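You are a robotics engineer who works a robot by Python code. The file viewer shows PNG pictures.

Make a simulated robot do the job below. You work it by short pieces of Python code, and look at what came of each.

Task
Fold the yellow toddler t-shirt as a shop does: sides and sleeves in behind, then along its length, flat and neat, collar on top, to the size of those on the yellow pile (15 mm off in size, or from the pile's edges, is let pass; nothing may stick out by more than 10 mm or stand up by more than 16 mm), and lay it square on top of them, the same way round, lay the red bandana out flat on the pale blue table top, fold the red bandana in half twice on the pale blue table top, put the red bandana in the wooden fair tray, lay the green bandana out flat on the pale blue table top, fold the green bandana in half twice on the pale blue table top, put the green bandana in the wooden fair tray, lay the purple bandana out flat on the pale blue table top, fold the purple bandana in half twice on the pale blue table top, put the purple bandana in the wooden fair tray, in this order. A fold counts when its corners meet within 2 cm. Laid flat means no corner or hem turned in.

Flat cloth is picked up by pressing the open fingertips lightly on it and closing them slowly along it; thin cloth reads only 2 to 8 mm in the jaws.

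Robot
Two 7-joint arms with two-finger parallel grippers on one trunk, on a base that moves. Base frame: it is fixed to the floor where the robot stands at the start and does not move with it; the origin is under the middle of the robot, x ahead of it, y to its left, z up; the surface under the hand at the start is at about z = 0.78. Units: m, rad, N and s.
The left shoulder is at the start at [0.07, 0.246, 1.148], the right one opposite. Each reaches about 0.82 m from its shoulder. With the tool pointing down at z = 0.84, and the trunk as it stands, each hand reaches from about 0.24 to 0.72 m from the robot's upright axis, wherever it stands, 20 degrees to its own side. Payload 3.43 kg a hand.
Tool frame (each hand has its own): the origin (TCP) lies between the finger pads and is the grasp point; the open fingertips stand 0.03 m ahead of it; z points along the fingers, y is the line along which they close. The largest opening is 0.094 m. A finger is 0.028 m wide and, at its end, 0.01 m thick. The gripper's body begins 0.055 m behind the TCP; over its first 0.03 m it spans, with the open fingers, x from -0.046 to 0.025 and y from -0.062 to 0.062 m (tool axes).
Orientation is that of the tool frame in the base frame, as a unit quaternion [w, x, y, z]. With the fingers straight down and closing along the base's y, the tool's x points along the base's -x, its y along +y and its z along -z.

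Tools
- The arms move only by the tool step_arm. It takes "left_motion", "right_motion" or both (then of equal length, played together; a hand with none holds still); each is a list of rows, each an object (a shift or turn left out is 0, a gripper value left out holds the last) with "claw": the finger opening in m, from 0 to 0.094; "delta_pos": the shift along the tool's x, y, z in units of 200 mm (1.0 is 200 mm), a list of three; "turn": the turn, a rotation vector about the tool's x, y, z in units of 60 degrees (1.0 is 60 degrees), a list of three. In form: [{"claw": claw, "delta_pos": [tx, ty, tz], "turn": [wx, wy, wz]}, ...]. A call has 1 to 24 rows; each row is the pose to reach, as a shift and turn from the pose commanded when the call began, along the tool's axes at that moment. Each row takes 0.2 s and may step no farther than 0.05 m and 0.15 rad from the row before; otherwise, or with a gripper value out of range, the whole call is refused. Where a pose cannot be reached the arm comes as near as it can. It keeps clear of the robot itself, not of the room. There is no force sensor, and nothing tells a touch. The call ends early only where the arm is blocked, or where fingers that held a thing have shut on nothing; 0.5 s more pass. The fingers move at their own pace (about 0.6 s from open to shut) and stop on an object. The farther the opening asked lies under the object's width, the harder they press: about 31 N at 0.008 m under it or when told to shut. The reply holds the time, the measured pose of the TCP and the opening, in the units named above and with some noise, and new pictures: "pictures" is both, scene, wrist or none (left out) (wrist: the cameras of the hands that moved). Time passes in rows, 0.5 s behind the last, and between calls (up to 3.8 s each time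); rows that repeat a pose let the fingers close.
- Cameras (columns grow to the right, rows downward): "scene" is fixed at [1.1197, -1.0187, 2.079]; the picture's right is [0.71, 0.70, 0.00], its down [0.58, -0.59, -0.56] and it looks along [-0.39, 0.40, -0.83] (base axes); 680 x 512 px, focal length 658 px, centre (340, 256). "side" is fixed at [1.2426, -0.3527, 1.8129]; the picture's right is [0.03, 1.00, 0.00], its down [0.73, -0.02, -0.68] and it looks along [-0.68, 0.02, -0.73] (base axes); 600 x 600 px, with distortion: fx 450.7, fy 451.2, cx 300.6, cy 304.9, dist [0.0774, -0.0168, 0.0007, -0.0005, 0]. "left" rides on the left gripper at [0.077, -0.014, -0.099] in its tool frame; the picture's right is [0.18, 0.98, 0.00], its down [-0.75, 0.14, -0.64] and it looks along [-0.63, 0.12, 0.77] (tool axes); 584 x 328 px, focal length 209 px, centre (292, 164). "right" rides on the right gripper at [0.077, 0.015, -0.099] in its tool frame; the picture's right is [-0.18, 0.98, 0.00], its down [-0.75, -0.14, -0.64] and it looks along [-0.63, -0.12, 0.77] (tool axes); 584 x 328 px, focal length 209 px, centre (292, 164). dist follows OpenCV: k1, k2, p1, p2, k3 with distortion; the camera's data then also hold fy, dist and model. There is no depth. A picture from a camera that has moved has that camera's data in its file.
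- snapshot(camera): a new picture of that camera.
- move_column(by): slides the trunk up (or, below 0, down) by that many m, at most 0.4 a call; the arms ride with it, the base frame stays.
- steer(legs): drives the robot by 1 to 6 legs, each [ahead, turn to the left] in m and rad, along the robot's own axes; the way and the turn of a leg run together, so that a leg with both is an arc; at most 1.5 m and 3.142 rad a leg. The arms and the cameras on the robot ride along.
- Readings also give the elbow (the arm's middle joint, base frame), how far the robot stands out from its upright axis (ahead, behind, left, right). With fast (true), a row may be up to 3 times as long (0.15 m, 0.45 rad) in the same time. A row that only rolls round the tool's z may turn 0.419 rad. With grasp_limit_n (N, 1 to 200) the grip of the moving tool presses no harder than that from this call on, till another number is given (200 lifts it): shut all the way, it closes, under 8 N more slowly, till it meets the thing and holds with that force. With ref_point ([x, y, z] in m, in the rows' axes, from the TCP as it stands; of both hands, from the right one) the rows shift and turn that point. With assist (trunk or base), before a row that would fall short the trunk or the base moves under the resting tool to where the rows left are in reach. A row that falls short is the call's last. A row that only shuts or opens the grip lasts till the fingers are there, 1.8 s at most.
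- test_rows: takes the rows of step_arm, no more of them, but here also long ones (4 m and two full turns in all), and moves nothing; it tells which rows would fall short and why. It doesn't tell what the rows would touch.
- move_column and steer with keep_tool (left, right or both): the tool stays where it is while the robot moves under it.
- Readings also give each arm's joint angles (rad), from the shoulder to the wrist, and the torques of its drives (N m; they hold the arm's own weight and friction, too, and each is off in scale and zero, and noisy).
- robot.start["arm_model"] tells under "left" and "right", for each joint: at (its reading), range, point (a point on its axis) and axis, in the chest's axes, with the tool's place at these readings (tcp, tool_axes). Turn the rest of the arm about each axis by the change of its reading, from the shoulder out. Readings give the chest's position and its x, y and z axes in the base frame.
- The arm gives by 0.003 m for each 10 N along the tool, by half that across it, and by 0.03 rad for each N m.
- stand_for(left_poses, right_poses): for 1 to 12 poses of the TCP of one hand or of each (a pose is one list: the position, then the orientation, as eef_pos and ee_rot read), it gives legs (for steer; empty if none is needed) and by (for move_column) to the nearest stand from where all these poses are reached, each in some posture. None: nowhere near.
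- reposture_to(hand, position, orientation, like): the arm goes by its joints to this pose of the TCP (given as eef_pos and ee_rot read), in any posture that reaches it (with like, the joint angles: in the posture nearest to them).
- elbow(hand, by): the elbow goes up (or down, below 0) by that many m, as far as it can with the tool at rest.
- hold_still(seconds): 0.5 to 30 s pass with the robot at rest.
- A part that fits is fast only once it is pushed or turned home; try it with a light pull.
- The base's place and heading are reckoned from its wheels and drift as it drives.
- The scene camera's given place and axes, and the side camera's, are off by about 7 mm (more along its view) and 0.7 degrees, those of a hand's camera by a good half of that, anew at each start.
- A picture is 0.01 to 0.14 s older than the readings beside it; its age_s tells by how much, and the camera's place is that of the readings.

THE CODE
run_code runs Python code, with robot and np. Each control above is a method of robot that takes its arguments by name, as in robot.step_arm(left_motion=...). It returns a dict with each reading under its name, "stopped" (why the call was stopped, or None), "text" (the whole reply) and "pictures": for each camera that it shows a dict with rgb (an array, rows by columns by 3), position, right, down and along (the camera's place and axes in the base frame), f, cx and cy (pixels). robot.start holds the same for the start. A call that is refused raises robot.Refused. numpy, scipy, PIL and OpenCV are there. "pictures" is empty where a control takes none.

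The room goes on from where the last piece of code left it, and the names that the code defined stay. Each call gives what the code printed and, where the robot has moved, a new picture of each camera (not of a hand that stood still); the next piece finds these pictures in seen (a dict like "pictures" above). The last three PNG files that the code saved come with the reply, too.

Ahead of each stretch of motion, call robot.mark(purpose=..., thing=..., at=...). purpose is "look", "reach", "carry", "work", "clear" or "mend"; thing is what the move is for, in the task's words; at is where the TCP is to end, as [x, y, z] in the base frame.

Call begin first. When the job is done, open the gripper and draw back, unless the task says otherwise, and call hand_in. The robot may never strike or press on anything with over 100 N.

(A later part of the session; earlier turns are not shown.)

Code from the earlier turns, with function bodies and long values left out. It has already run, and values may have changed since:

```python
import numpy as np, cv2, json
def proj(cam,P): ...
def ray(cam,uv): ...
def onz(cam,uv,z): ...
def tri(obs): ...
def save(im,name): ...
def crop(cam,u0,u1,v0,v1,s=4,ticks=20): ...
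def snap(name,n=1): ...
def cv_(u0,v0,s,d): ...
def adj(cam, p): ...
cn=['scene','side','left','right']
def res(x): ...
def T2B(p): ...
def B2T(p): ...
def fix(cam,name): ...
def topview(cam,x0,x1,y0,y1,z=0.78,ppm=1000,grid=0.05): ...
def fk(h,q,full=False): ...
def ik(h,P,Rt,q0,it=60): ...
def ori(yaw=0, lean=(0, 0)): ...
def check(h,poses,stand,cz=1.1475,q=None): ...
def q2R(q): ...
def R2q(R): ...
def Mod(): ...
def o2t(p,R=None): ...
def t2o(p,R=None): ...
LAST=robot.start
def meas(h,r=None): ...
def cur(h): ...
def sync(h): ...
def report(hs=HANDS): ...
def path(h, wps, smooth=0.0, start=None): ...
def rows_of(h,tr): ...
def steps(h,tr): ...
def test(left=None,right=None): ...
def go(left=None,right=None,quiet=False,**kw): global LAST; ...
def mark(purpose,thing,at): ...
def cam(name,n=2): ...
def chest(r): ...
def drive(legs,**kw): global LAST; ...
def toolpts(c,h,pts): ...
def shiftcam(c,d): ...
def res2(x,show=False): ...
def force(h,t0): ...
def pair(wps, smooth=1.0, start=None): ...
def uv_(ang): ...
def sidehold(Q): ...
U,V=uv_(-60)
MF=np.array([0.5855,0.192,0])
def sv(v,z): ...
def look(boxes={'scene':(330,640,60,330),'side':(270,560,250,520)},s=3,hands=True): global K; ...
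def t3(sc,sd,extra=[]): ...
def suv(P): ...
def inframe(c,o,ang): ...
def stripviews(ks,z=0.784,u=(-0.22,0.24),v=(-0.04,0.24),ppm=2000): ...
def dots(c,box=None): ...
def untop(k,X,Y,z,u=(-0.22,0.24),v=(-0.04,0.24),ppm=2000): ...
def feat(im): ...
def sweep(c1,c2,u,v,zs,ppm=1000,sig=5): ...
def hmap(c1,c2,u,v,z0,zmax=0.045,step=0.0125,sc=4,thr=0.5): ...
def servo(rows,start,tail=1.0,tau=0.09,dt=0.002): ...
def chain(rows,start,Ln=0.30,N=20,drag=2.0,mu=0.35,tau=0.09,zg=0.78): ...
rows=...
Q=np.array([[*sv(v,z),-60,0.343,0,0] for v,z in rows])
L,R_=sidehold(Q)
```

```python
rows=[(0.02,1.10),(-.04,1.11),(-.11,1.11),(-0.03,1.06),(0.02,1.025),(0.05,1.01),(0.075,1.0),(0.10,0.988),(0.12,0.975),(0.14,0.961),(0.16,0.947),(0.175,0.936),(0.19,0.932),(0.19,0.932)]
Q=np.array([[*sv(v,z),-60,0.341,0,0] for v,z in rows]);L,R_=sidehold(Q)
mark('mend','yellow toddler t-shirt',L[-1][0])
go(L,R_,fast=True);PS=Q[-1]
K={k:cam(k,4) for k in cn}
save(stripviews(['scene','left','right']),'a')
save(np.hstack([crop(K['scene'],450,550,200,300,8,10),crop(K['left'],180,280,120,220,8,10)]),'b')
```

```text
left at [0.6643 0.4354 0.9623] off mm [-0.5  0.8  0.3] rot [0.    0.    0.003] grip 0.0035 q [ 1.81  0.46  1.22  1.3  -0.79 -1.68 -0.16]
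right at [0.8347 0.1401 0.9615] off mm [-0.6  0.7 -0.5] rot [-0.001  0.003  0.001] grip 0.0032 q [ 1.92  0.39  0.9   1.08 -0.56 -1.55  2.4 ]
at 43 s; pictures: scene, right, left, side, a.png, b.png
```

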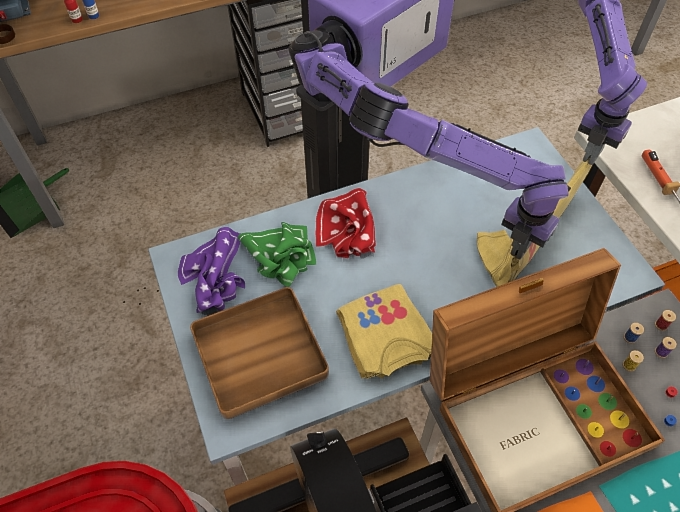

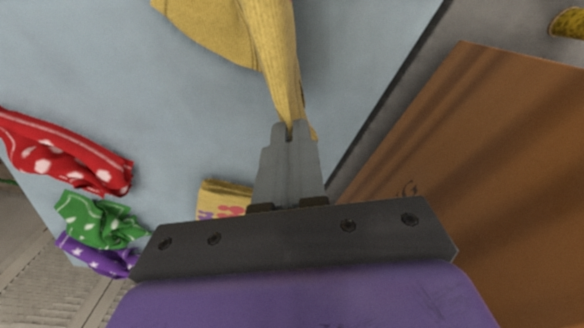

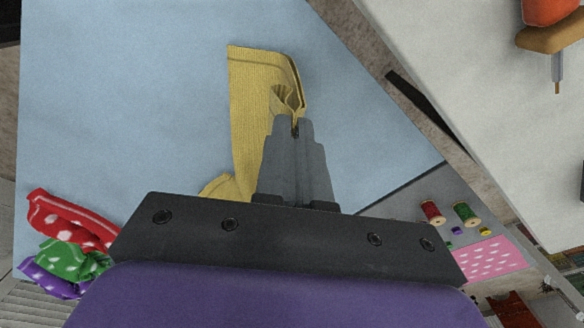

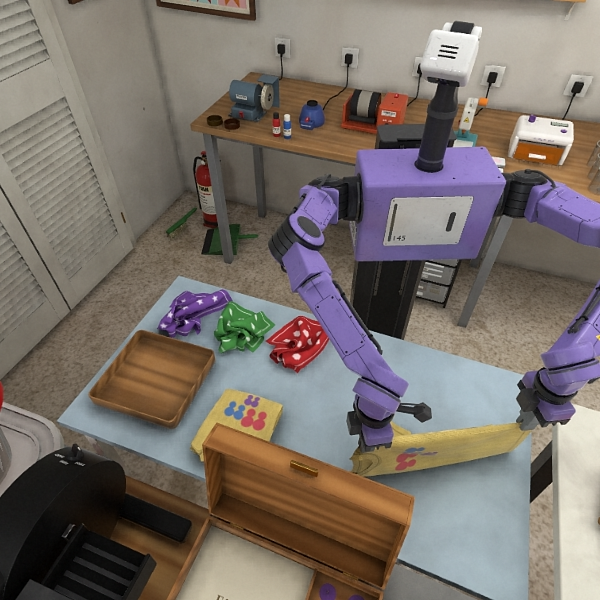

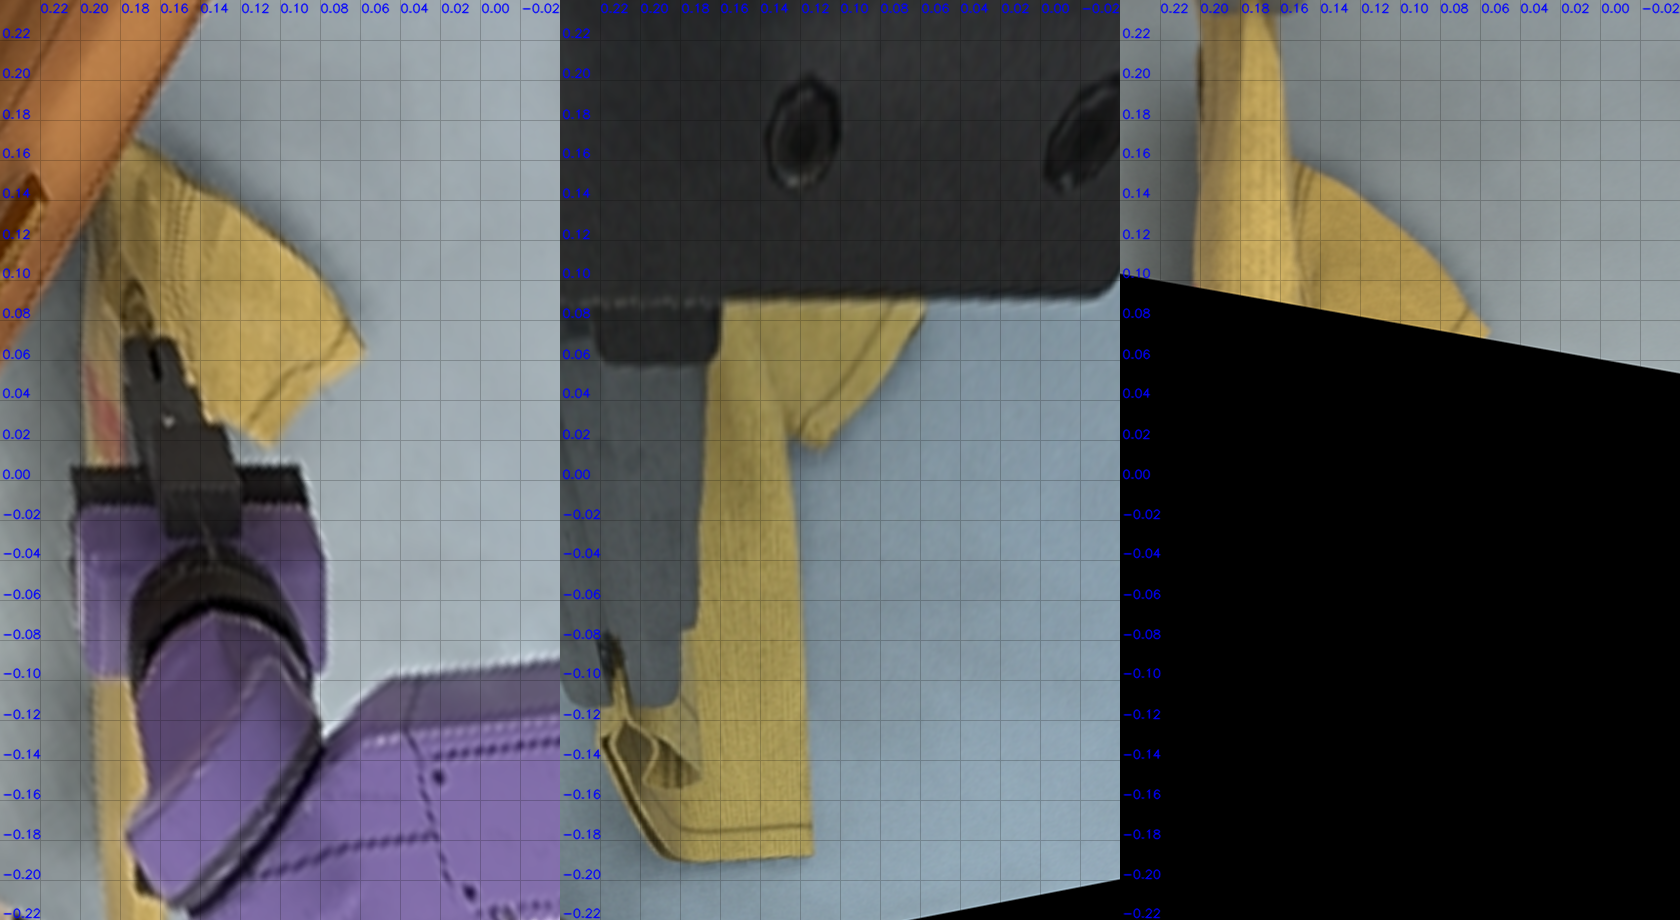

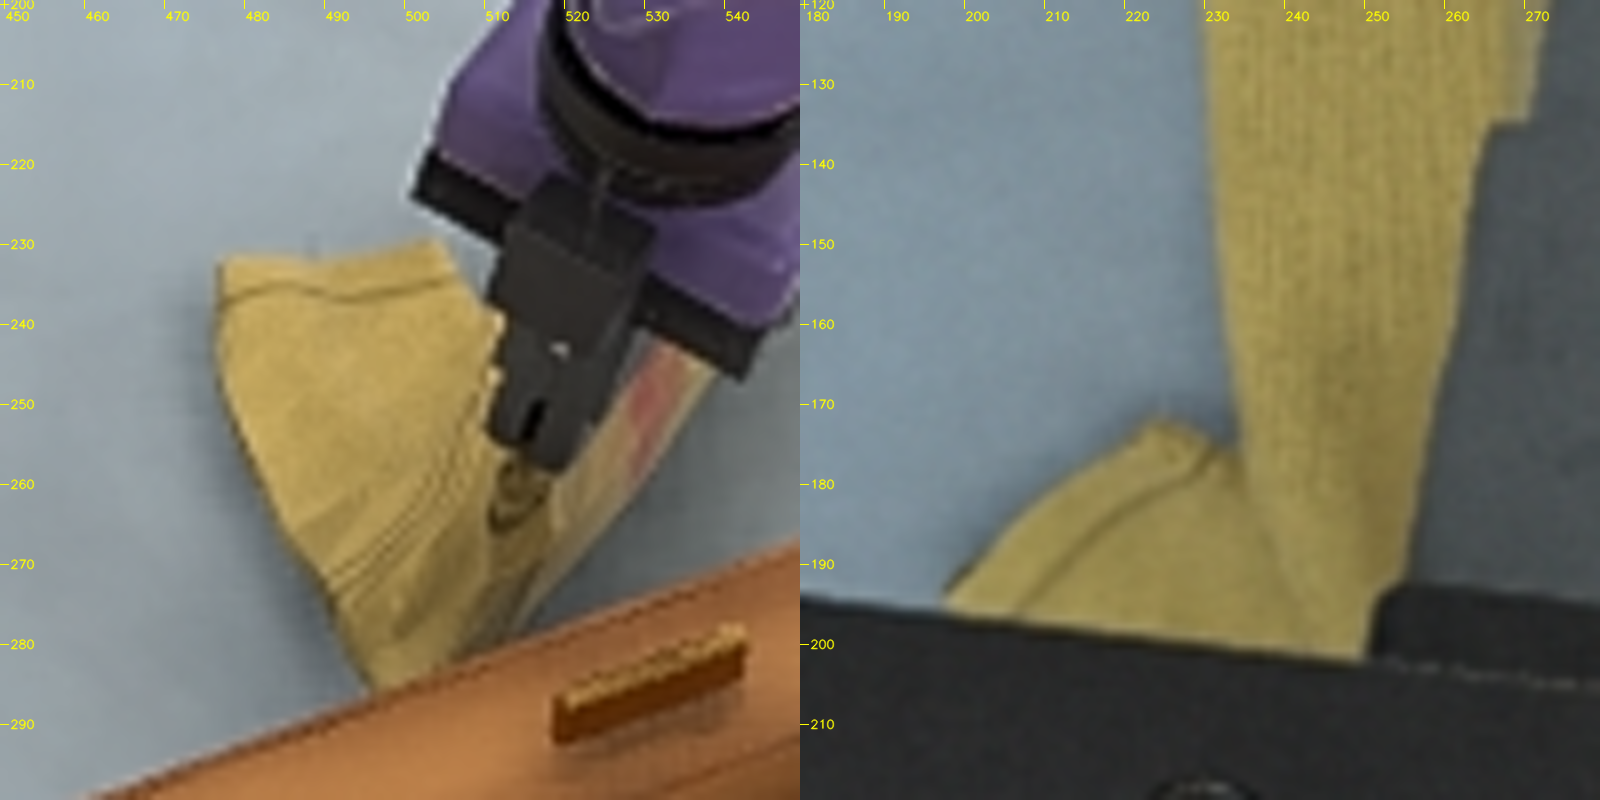

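```python
K={k:cam(k,8) for k in cn}
def pt(**kw):
    P,e=tri([(K[k],np.array(v,float)) for k,v in kw.items()]);return P
print('under',suv(pt(scene=(450+438/8,200+242/8),left=(180+(1160-800)/8,120+423/8))))
print('under seam',suv(pt(scene=(450+455/8,200+283/8),left=(180+(1213-800)/8,120+455/8))))
print('tip',suv(pt(scene=(450+218/8,200+258/8),right=(150.5,3))))
print('shoulder',suv(pt(scene=(450+330/8,200+598/8),right=(254,69))))
save(np.hstack([crop(K['right'],130,330,0,110,5,10),crop(K['side'],330,430,405,515,5,10)]),'a')
a=hmap(inframe(K['scene'],MF,-60),inframe(K['left'],MF,-60),(-0.02,0.19),(0.02,0.2),0.778)
b=hmap(inframe(K['scene'],MF,-60),inframe(K['right'],MF,-60),(-0.02,0.19),(0.02,0.2),0.778)
save(np.hstack([a,b]),'b')
```

```text
under [0.0171 0.1075 0.7839]
under seam [0.0262 0.119  0.7823]
tip [0.073  0.0603 0.7949]
shoulder [0.1538 0.1472 0.79  ]
at 43 s; pictures: a.png, b.png
```

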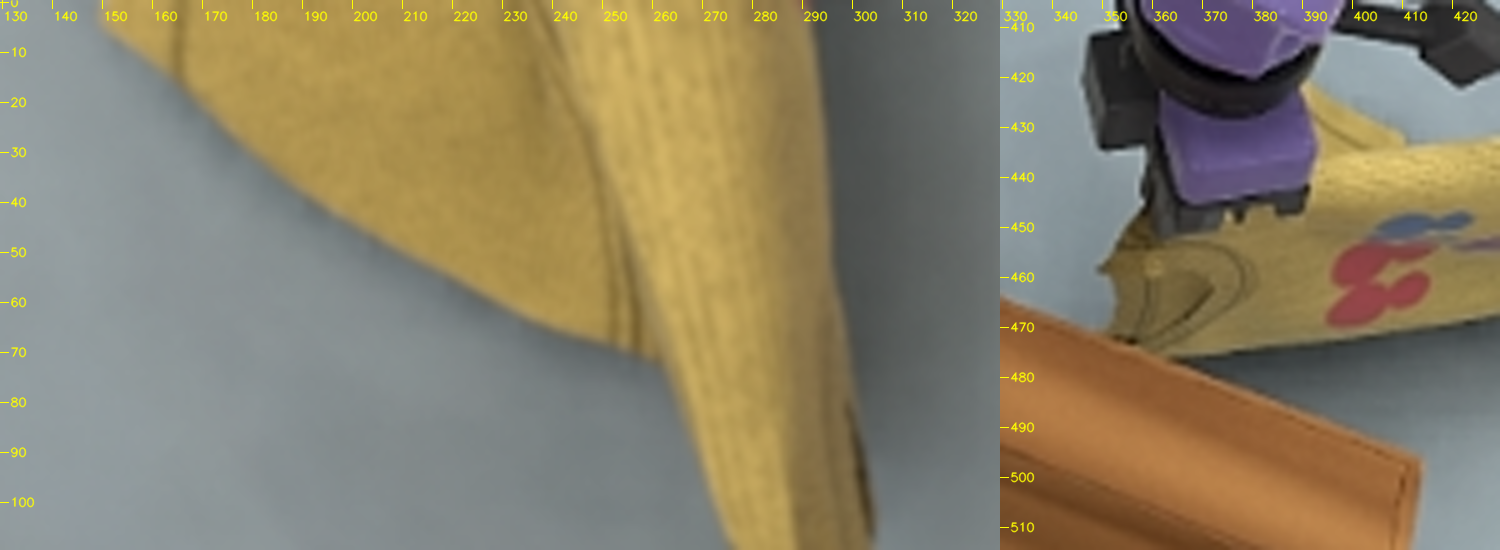

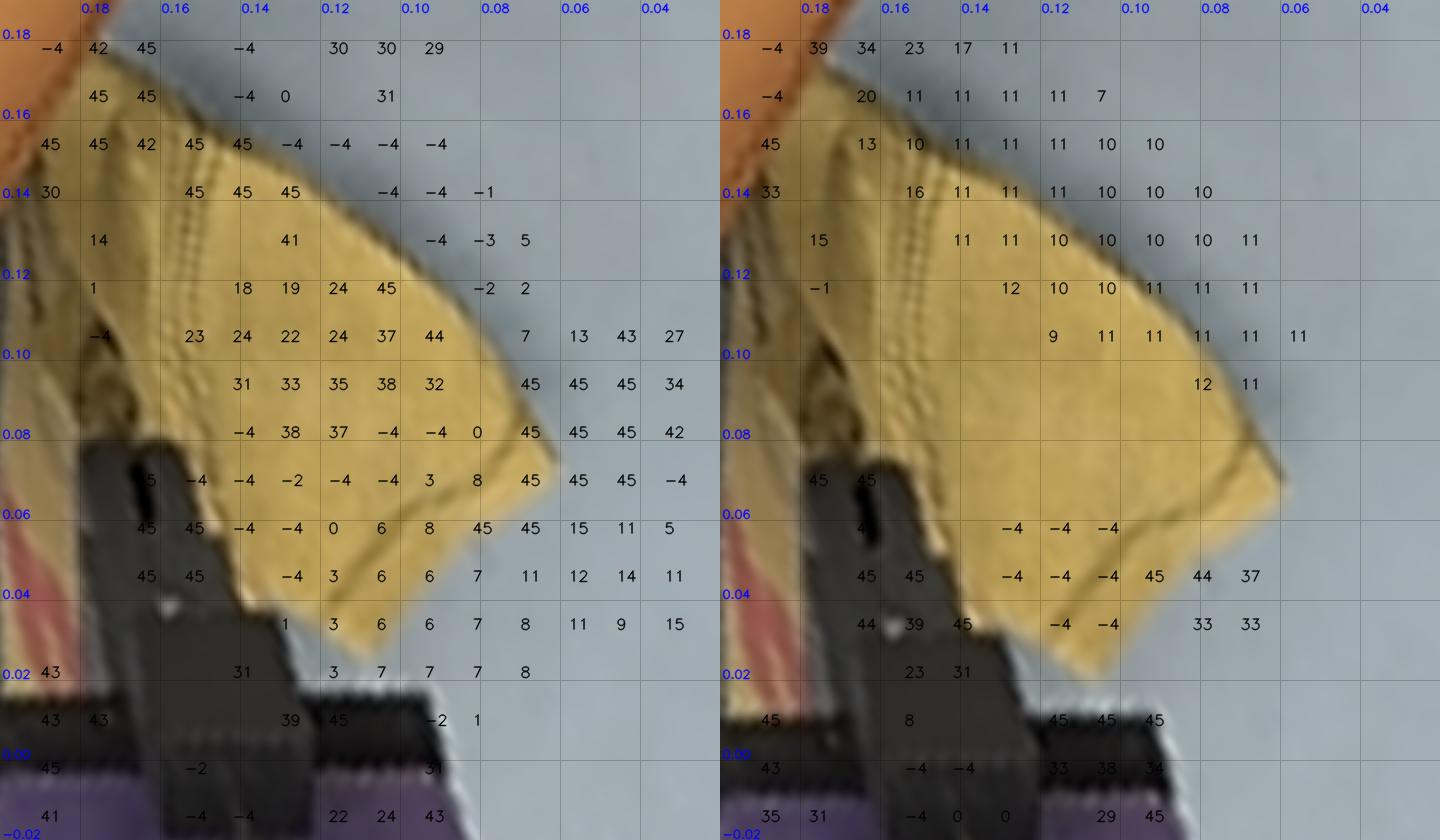

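```python
rows=[(0.207,0.931,5),(0.212,0.926,12),(0.168,0.921,20),(0.132,0.902,28),(0.117,0.872,35),(0.108,0.850,35),(0.095,0.833,35),(0.08,0.820,35),(0.066,0.810,35),(0.054,0.803,35),(0.044,0.798,35),(0.037,0.796,35),(0.037,0.796,35)]
Q=np.array([[*sv(v,z),-60,0.343,t,0] for v,z,t in rows]);L,R_=sidehold(Q);print(steps('left',L),steps('right',R_))
mark('work','yellow toddler t-shirt',L[-1][0])
go(L,R_);PS=Q[-1]
K={k:cam(k,6) for k in cn}
save(stripviews(['scene','side','left'],z=0.792),'a')
a=hmap(inframe(K['scene'],MF,-60),inframe(K['side'],MF,-60),(-0.02,0.22),(0.0,0.21),0.778)
save(np.hstack([a,crop(K['left'],260,420,0,192,5)]),'b')
```

```text
[0.048 0.14 ] [0.048 0.14 ]
left at [0.5164 0.3509 0.821 ] off mm [-0.5  0.5  0.4] rot [0.001 0.003 0.005] grip 0.0035 q [ 1.65  0.61  0.92  2.23 -2.09 -1.53  0.94]
right at [0.6878 0.0536 0.821 ] off mm [-0.6  0.2  0.4] rot [0.002 0.005 0.004] grip 0.0032 q [ 0.69  1.17  1.94  2.21 -2.29 -1.25  3.  ]
at 47 s; pictures: scene, right, left, side, a.png, b.png
```

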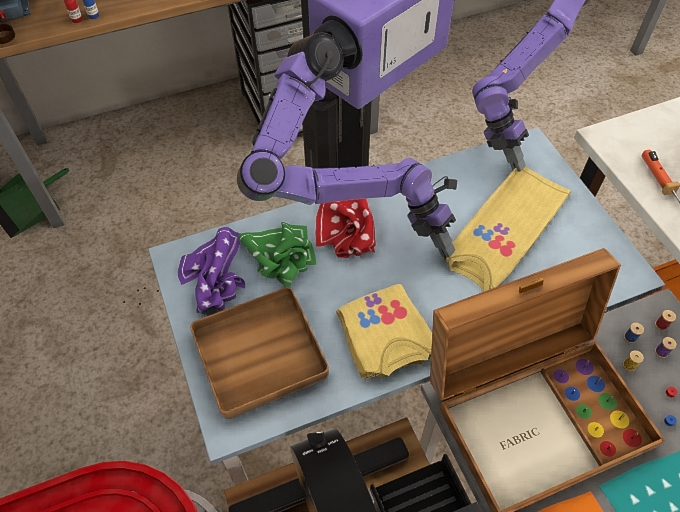

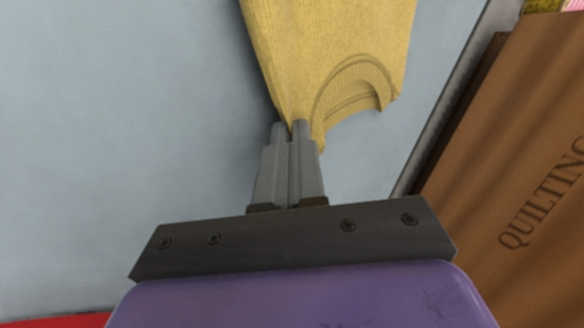

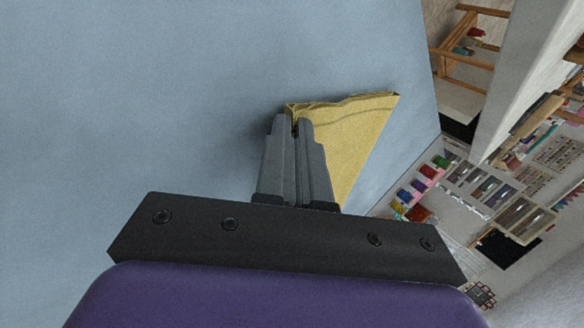

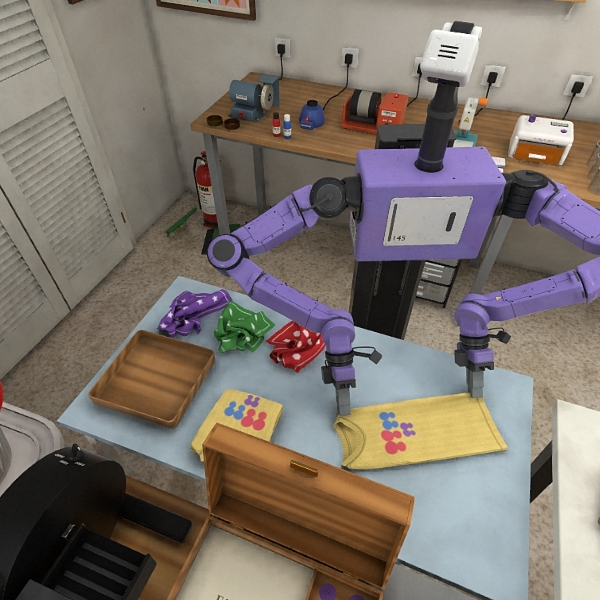

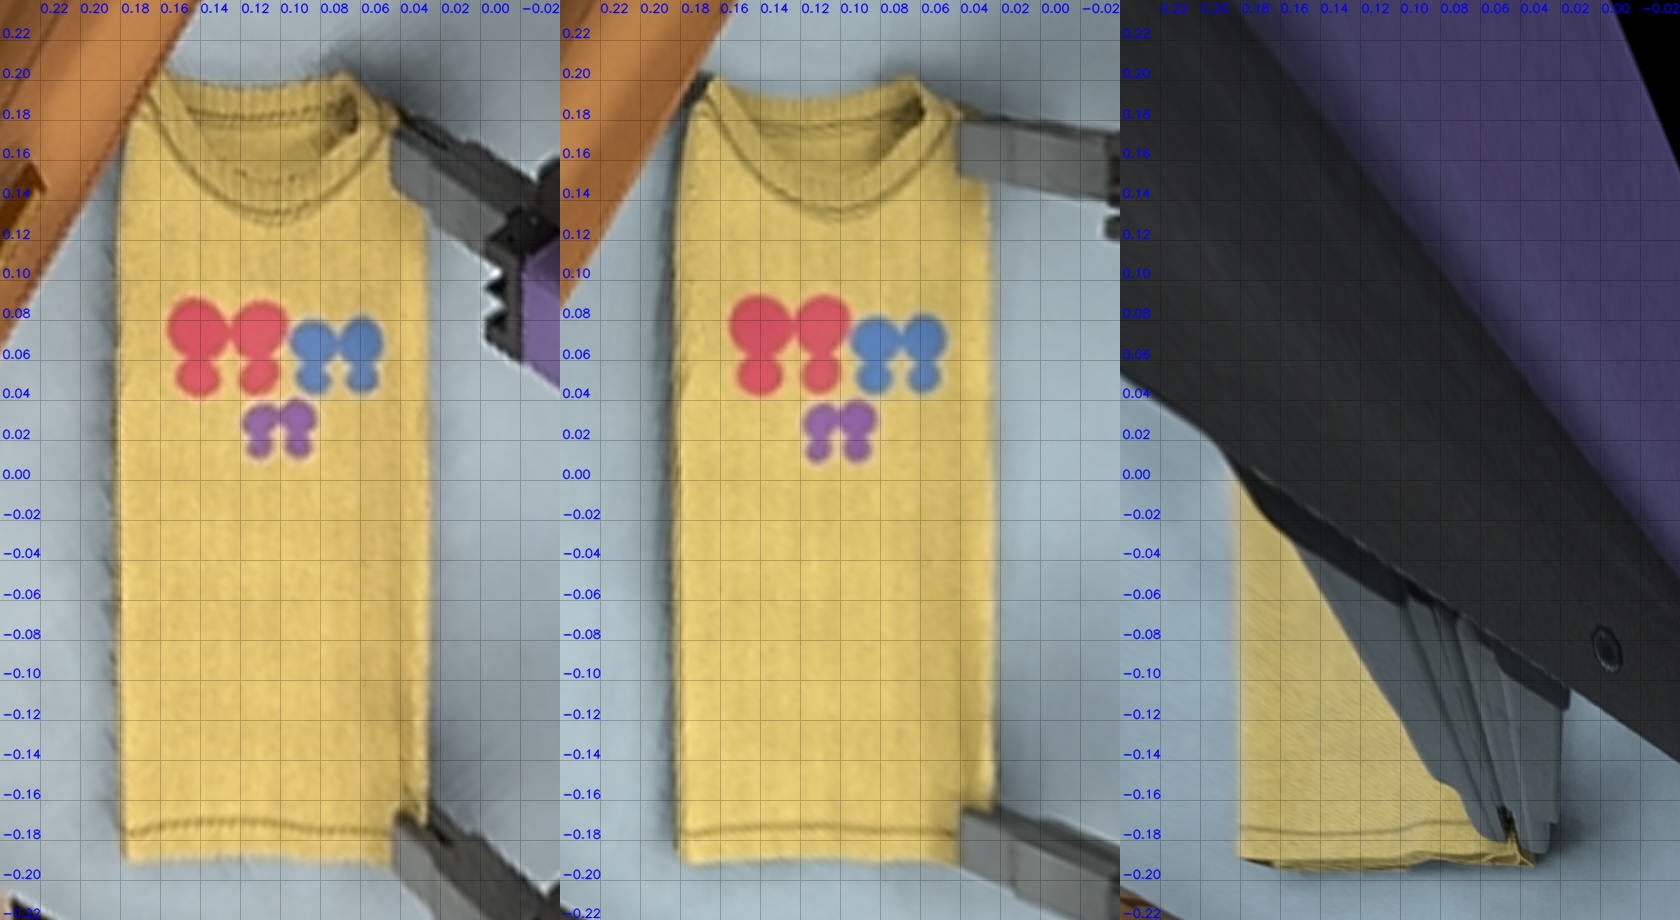

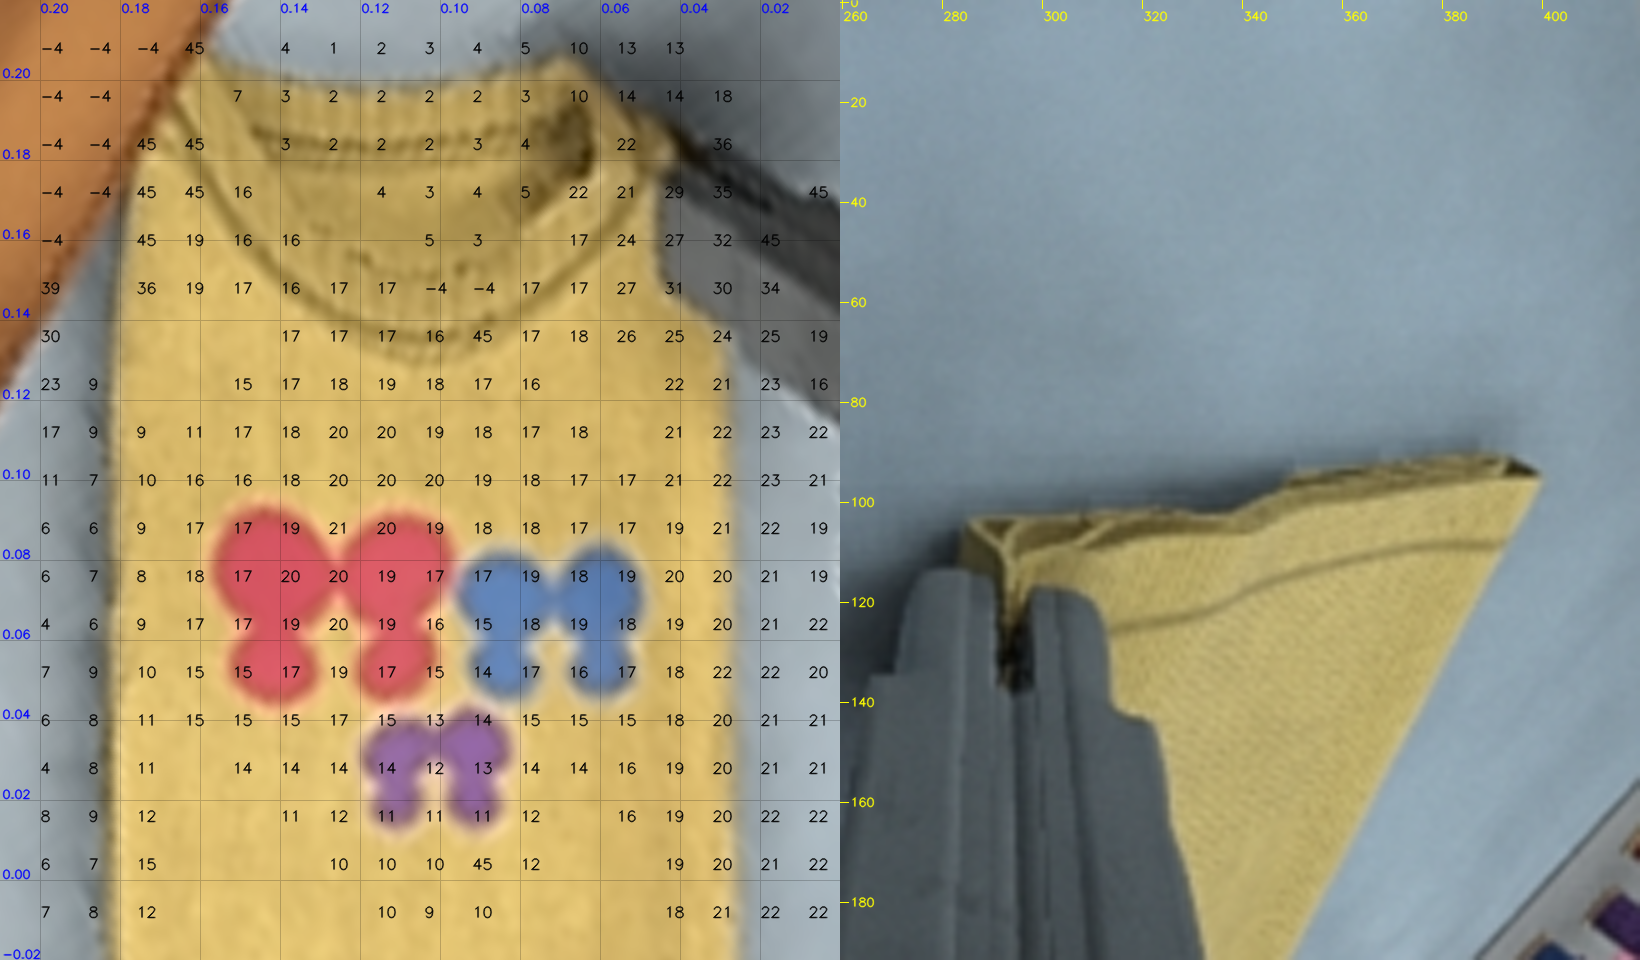

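```python
Q=pair([(sv(0.033,0.7945),-60,0.342,44,0,3),(sv(0.033,0.7945),-60,0.342,44,0.016,1),(sv(0.015,0.808),-60,0.342,44,0.018,4),(sv(0.0,0.85),-60,0.33,30,0.03,4)],0)
L,R_=sidehold(Q);test(L,R_)
```

```text
{'left': (12, [0.012, 0.061]), 'right': (12, [0.012, 0.061])}
every row is in reach
at 47 s; pictures: scene, side
```

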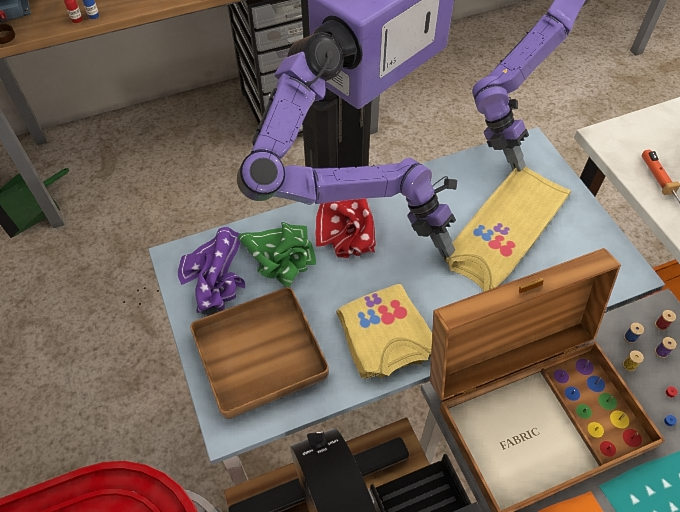

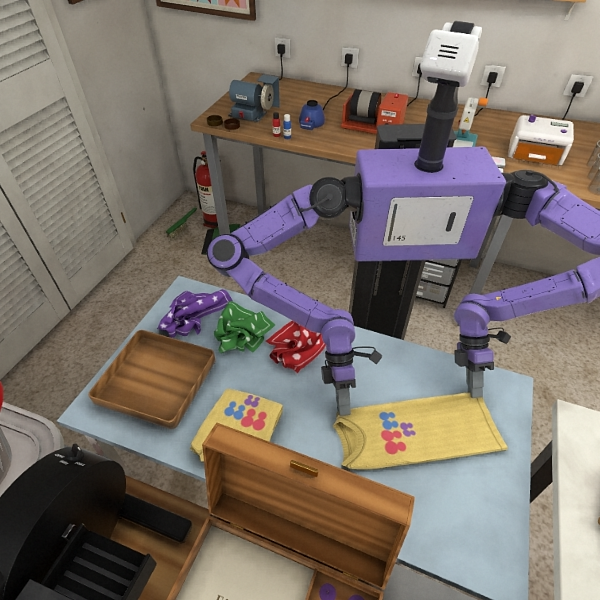

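```python
print(LAST['right_elbow'],LAST['left_elbow'])
Q=pair([(sv(0.033,0.7945),-60,0.342,44,0,3),(sv(0.033,0.7945),-60,0.342,44,0.017,1),(sv(0.008,0.812),-60,0.342,44,0.017,5),(sv(0.0,0.85),-60,0.33,28,0.035,4)],0)
L,R_=sidehold(Q)
mark('clear','yellow toddler t-shirt',L[-1][0])
go(L,R_);PS=Q[-1]
K={k:cam(k,5) for k in cn}
save(stripviews(['scene','side','right'],z=0.790),'a')
save(np.hstack([crop(K['left'],230,430,30,170,4),crop(K['right'],220,420,0,140,4)]),'b')
print(LAST['right_elbow'],LAST['left_elbow'])
```

```text
[0.357, -0.4999, 1.048] [0.51, 0.395, 1.15]
left at [0.4899 0.328  0.8767] off mm [-0.9  0.1  0.2] rot [-0.002  0.     0.005] grip 0.0351 q [ 1.75  0.67  1.04  2.36 -1.78 -1.6   0.88]
right at [0.6549 0.0421 0.8765] off mm [-0.9  0.   0. ] rot [-0.003  0.001  0.004] grip 0.0351 q [ 0.46  1.16  2.35  2.37 -1.95 -1.6   2.98]
[0.338, -0.502, 1.037] [0.5, 0.408, 1.178]
at 50 s; pictures: scene, right, left, side, a.png, b.png
```

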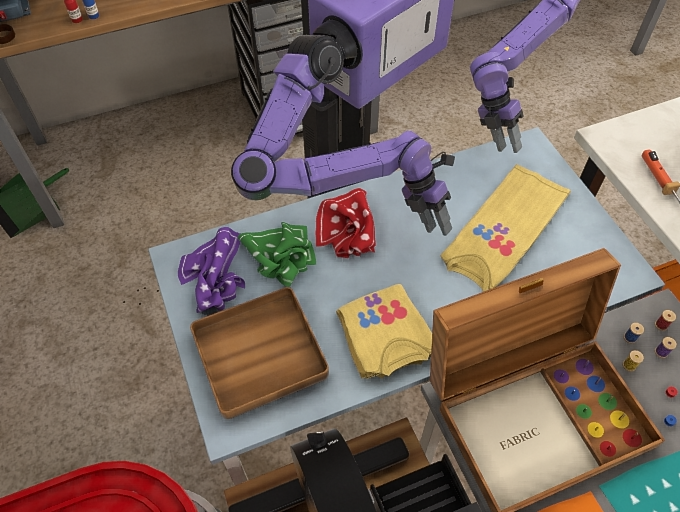

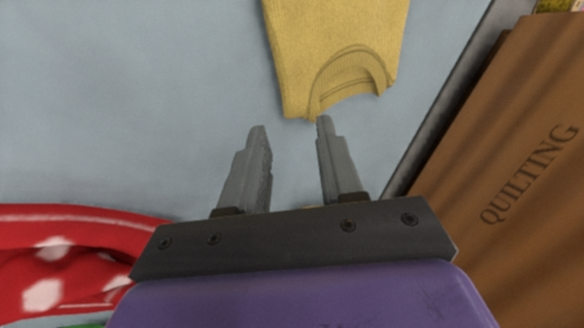

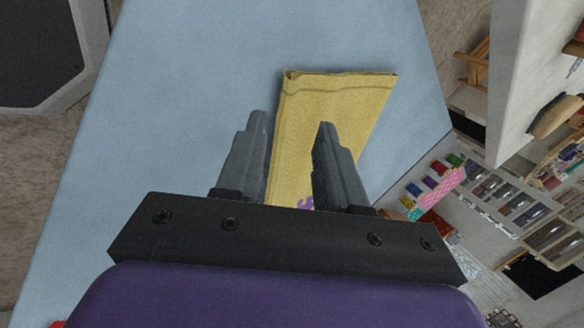

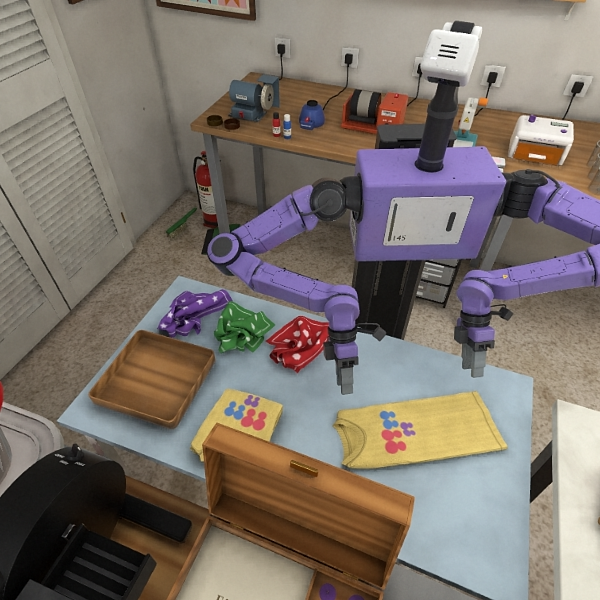

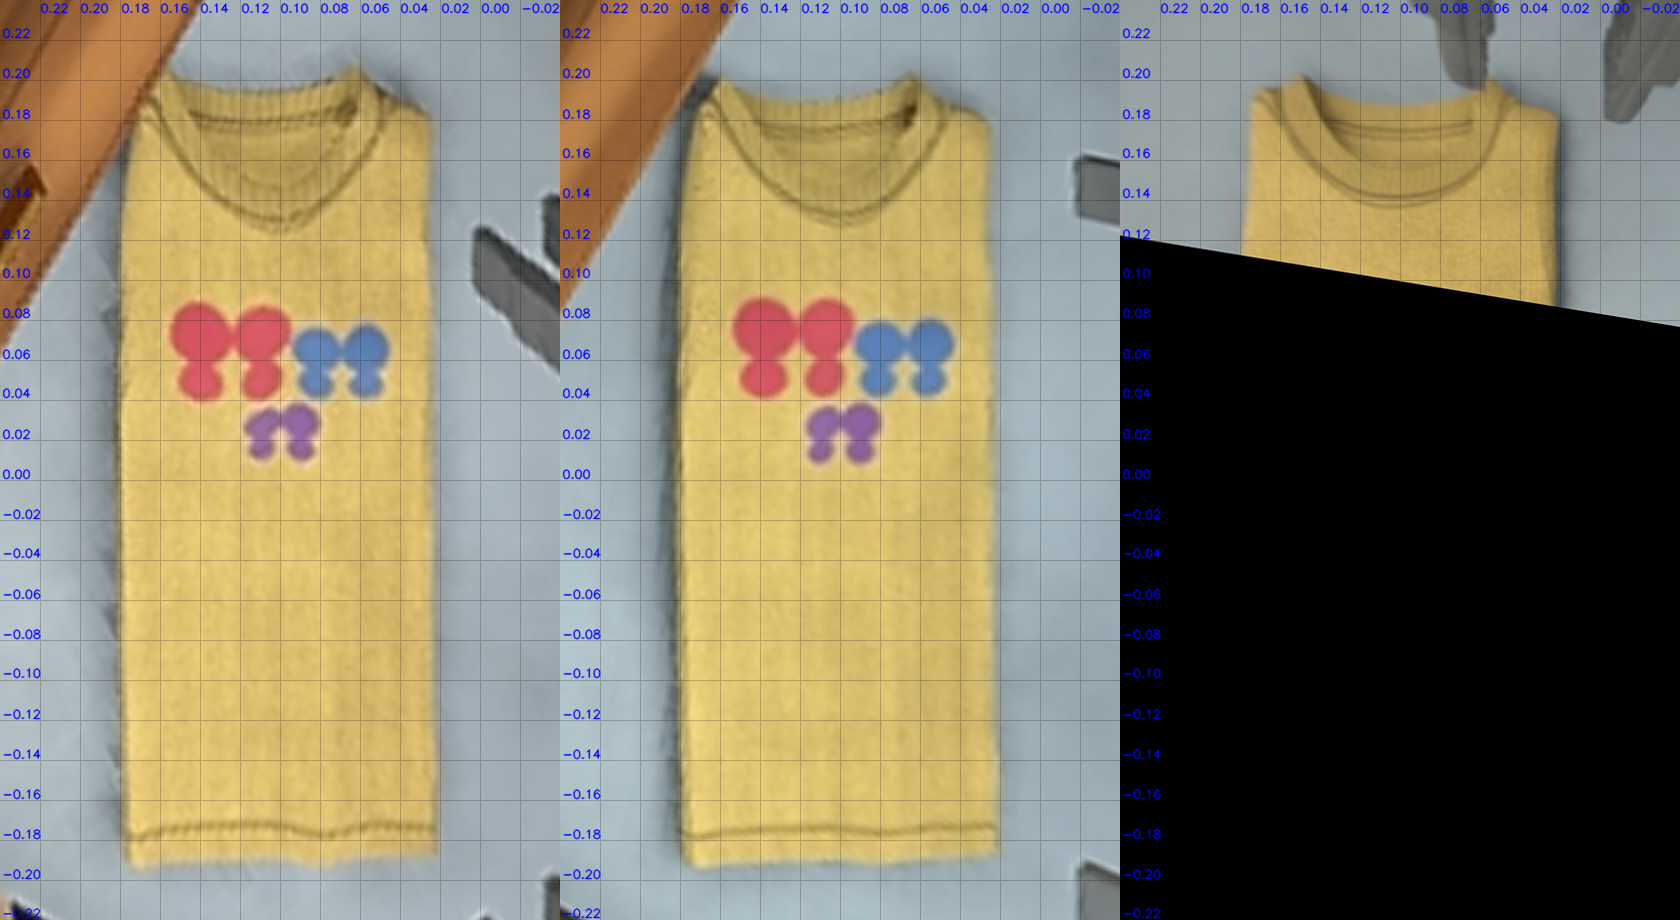

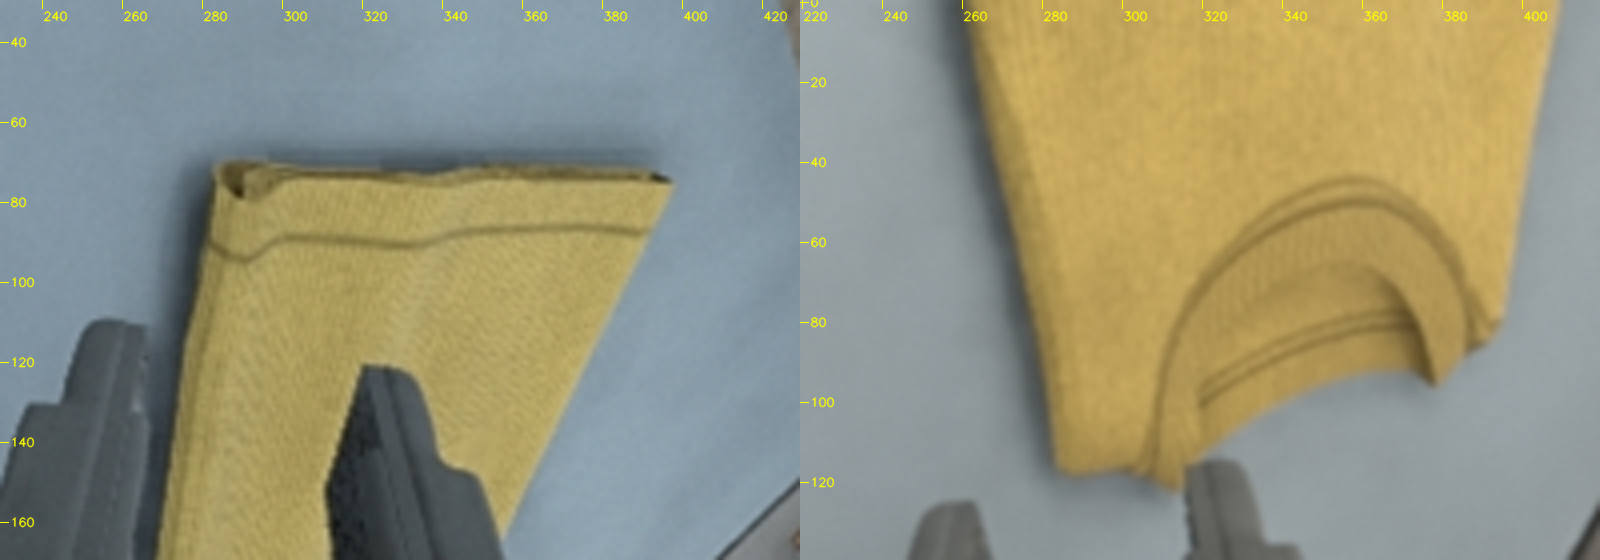

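```python
def su(u,v,z): return MF+U*u+V*v+[0,0,z]
L=path('left',[(su(-0.06,0.12,0.885),ori(-115),0.05,8),(su(0.0,0.168,0.86),ori(-150),0.05,6),(su(0,0.168,0.832),None,None,3)],1.0)
R_=path('right',[(su(0.06,0.015,0.885),ori(-5),0.05,8),(su(0.0,0.037,0.86),ori(30),0.05,6),(su(0,0.037,0.832),None,None,3)],1.0)
test(L,R_)
test([L[7],L[13],L[-1],(su(0,0.168,0.81),ori(-150),0),(su(0,0.168,1.07),ori(-150),0)],[R_[7],R_[13],R_[-1],(su(0,0.037,0.81),ori(30),0),(su(0,0.037,1.07),ori(30),0)])
```

```text
{'left': (17, [0.021, 0.134]), 'right': (17, [0.014, 0.134])}
every row is in reach
{'left': (5, [0.26, 1.068]), 'right': (5, [0.26, 1.068])}
every row is in reach
at 50 s; pictures: scene, side
```

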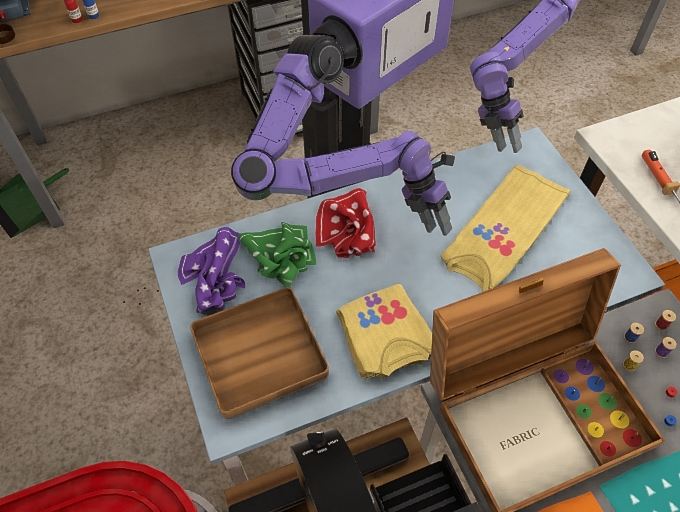

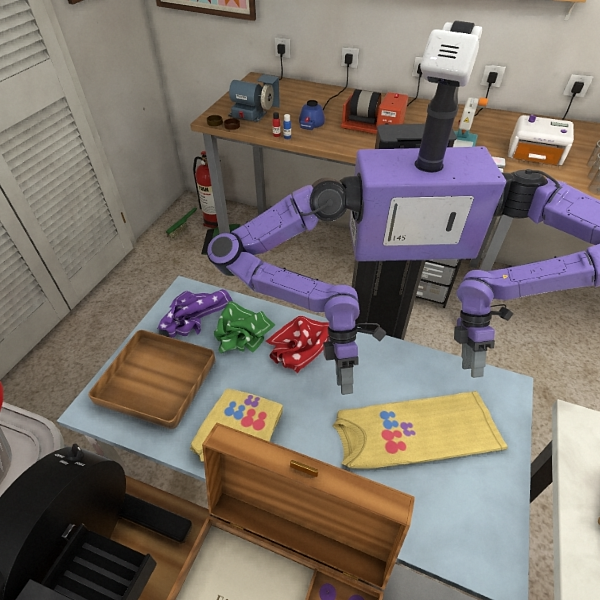

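```python
out=[]
for h,box in(('right',(300,400,290,410)),('left',(430,530,270,390))):
    im=crop(K['side'],*box,7,0);p,R=meas(h)
    for xx in(-0.0655,-0.046,0):
        q=proj(K['side'],p+np.array([[xx,0,0.03],[xx,0,-0.24]])@R.T)
        cv2.polylines(im,[((q-[box[0],box[2]])*7).astype(np.int32)],False,(255,255,0),1)
    out.append(im)
save(np.hstack(out),'a')
```

```text
at 50 s; pictures: a.png
```

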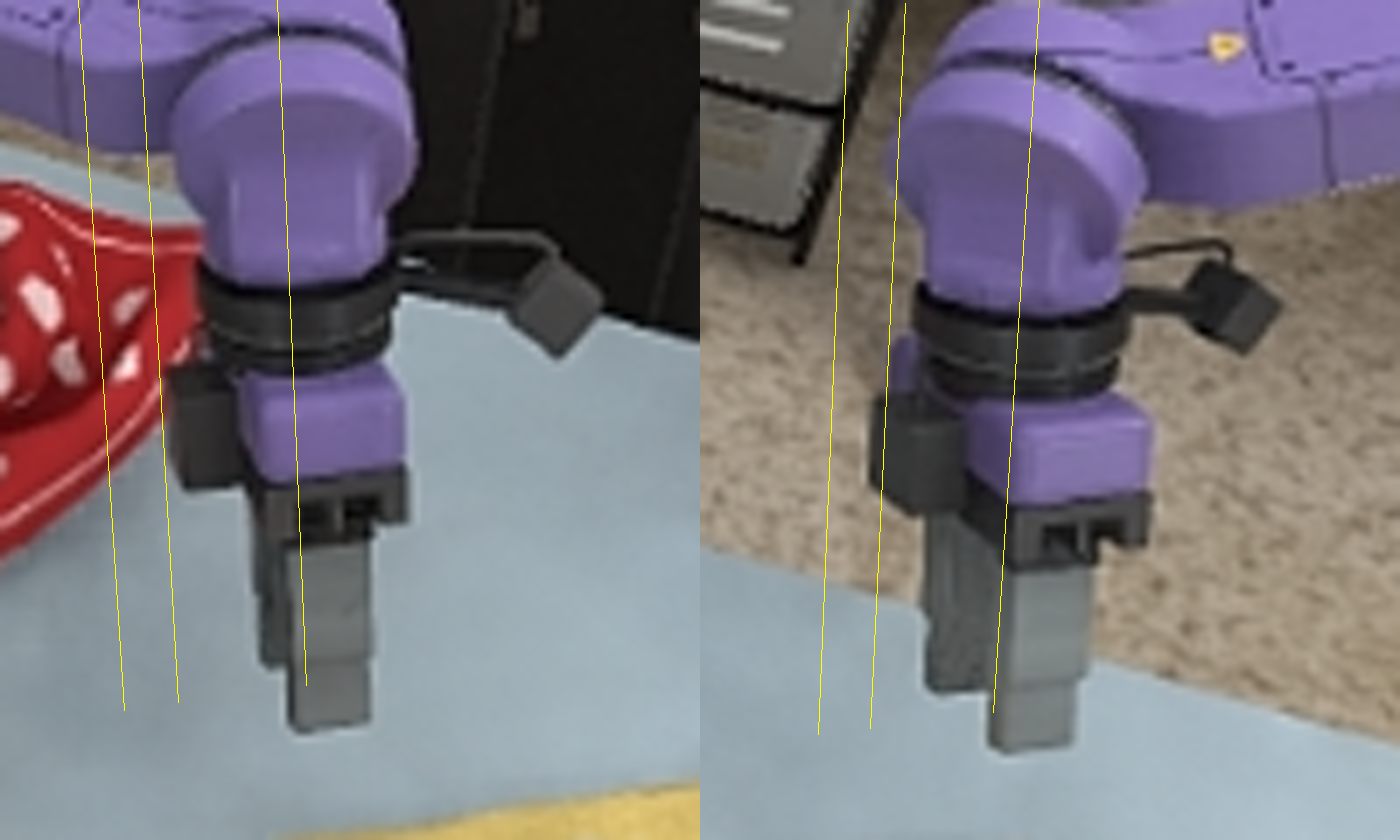

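```python
mark('reach','yellow toddler t-shirt',su(0,0.168,0.812))
go(L,R_)
K={k:cam(k,3) for k in cn}
save(stripviews(['left','right'],z=0.788,ppm=2200),'a')
```

```text
left at [0.7307 0.2767 0.8321] off mm [-0.3  0.7  0.1] rot [-0.004  0.     0.001] grip 0.0499 q [ 1.4  -0.1   1.41  0.71 -1.09 -1.61 -1.71]
right at [0.6164 0.2106 0.8327] off mm [-1.2  0.1  0.7] rot [0.001 0.007 0.001] grip 0.0502 q [ 0.87  0.4   2.01  1.7  -1.42 -2.17  1.74]
at 54 s; pictures: scene, right, left, side, a.png
```

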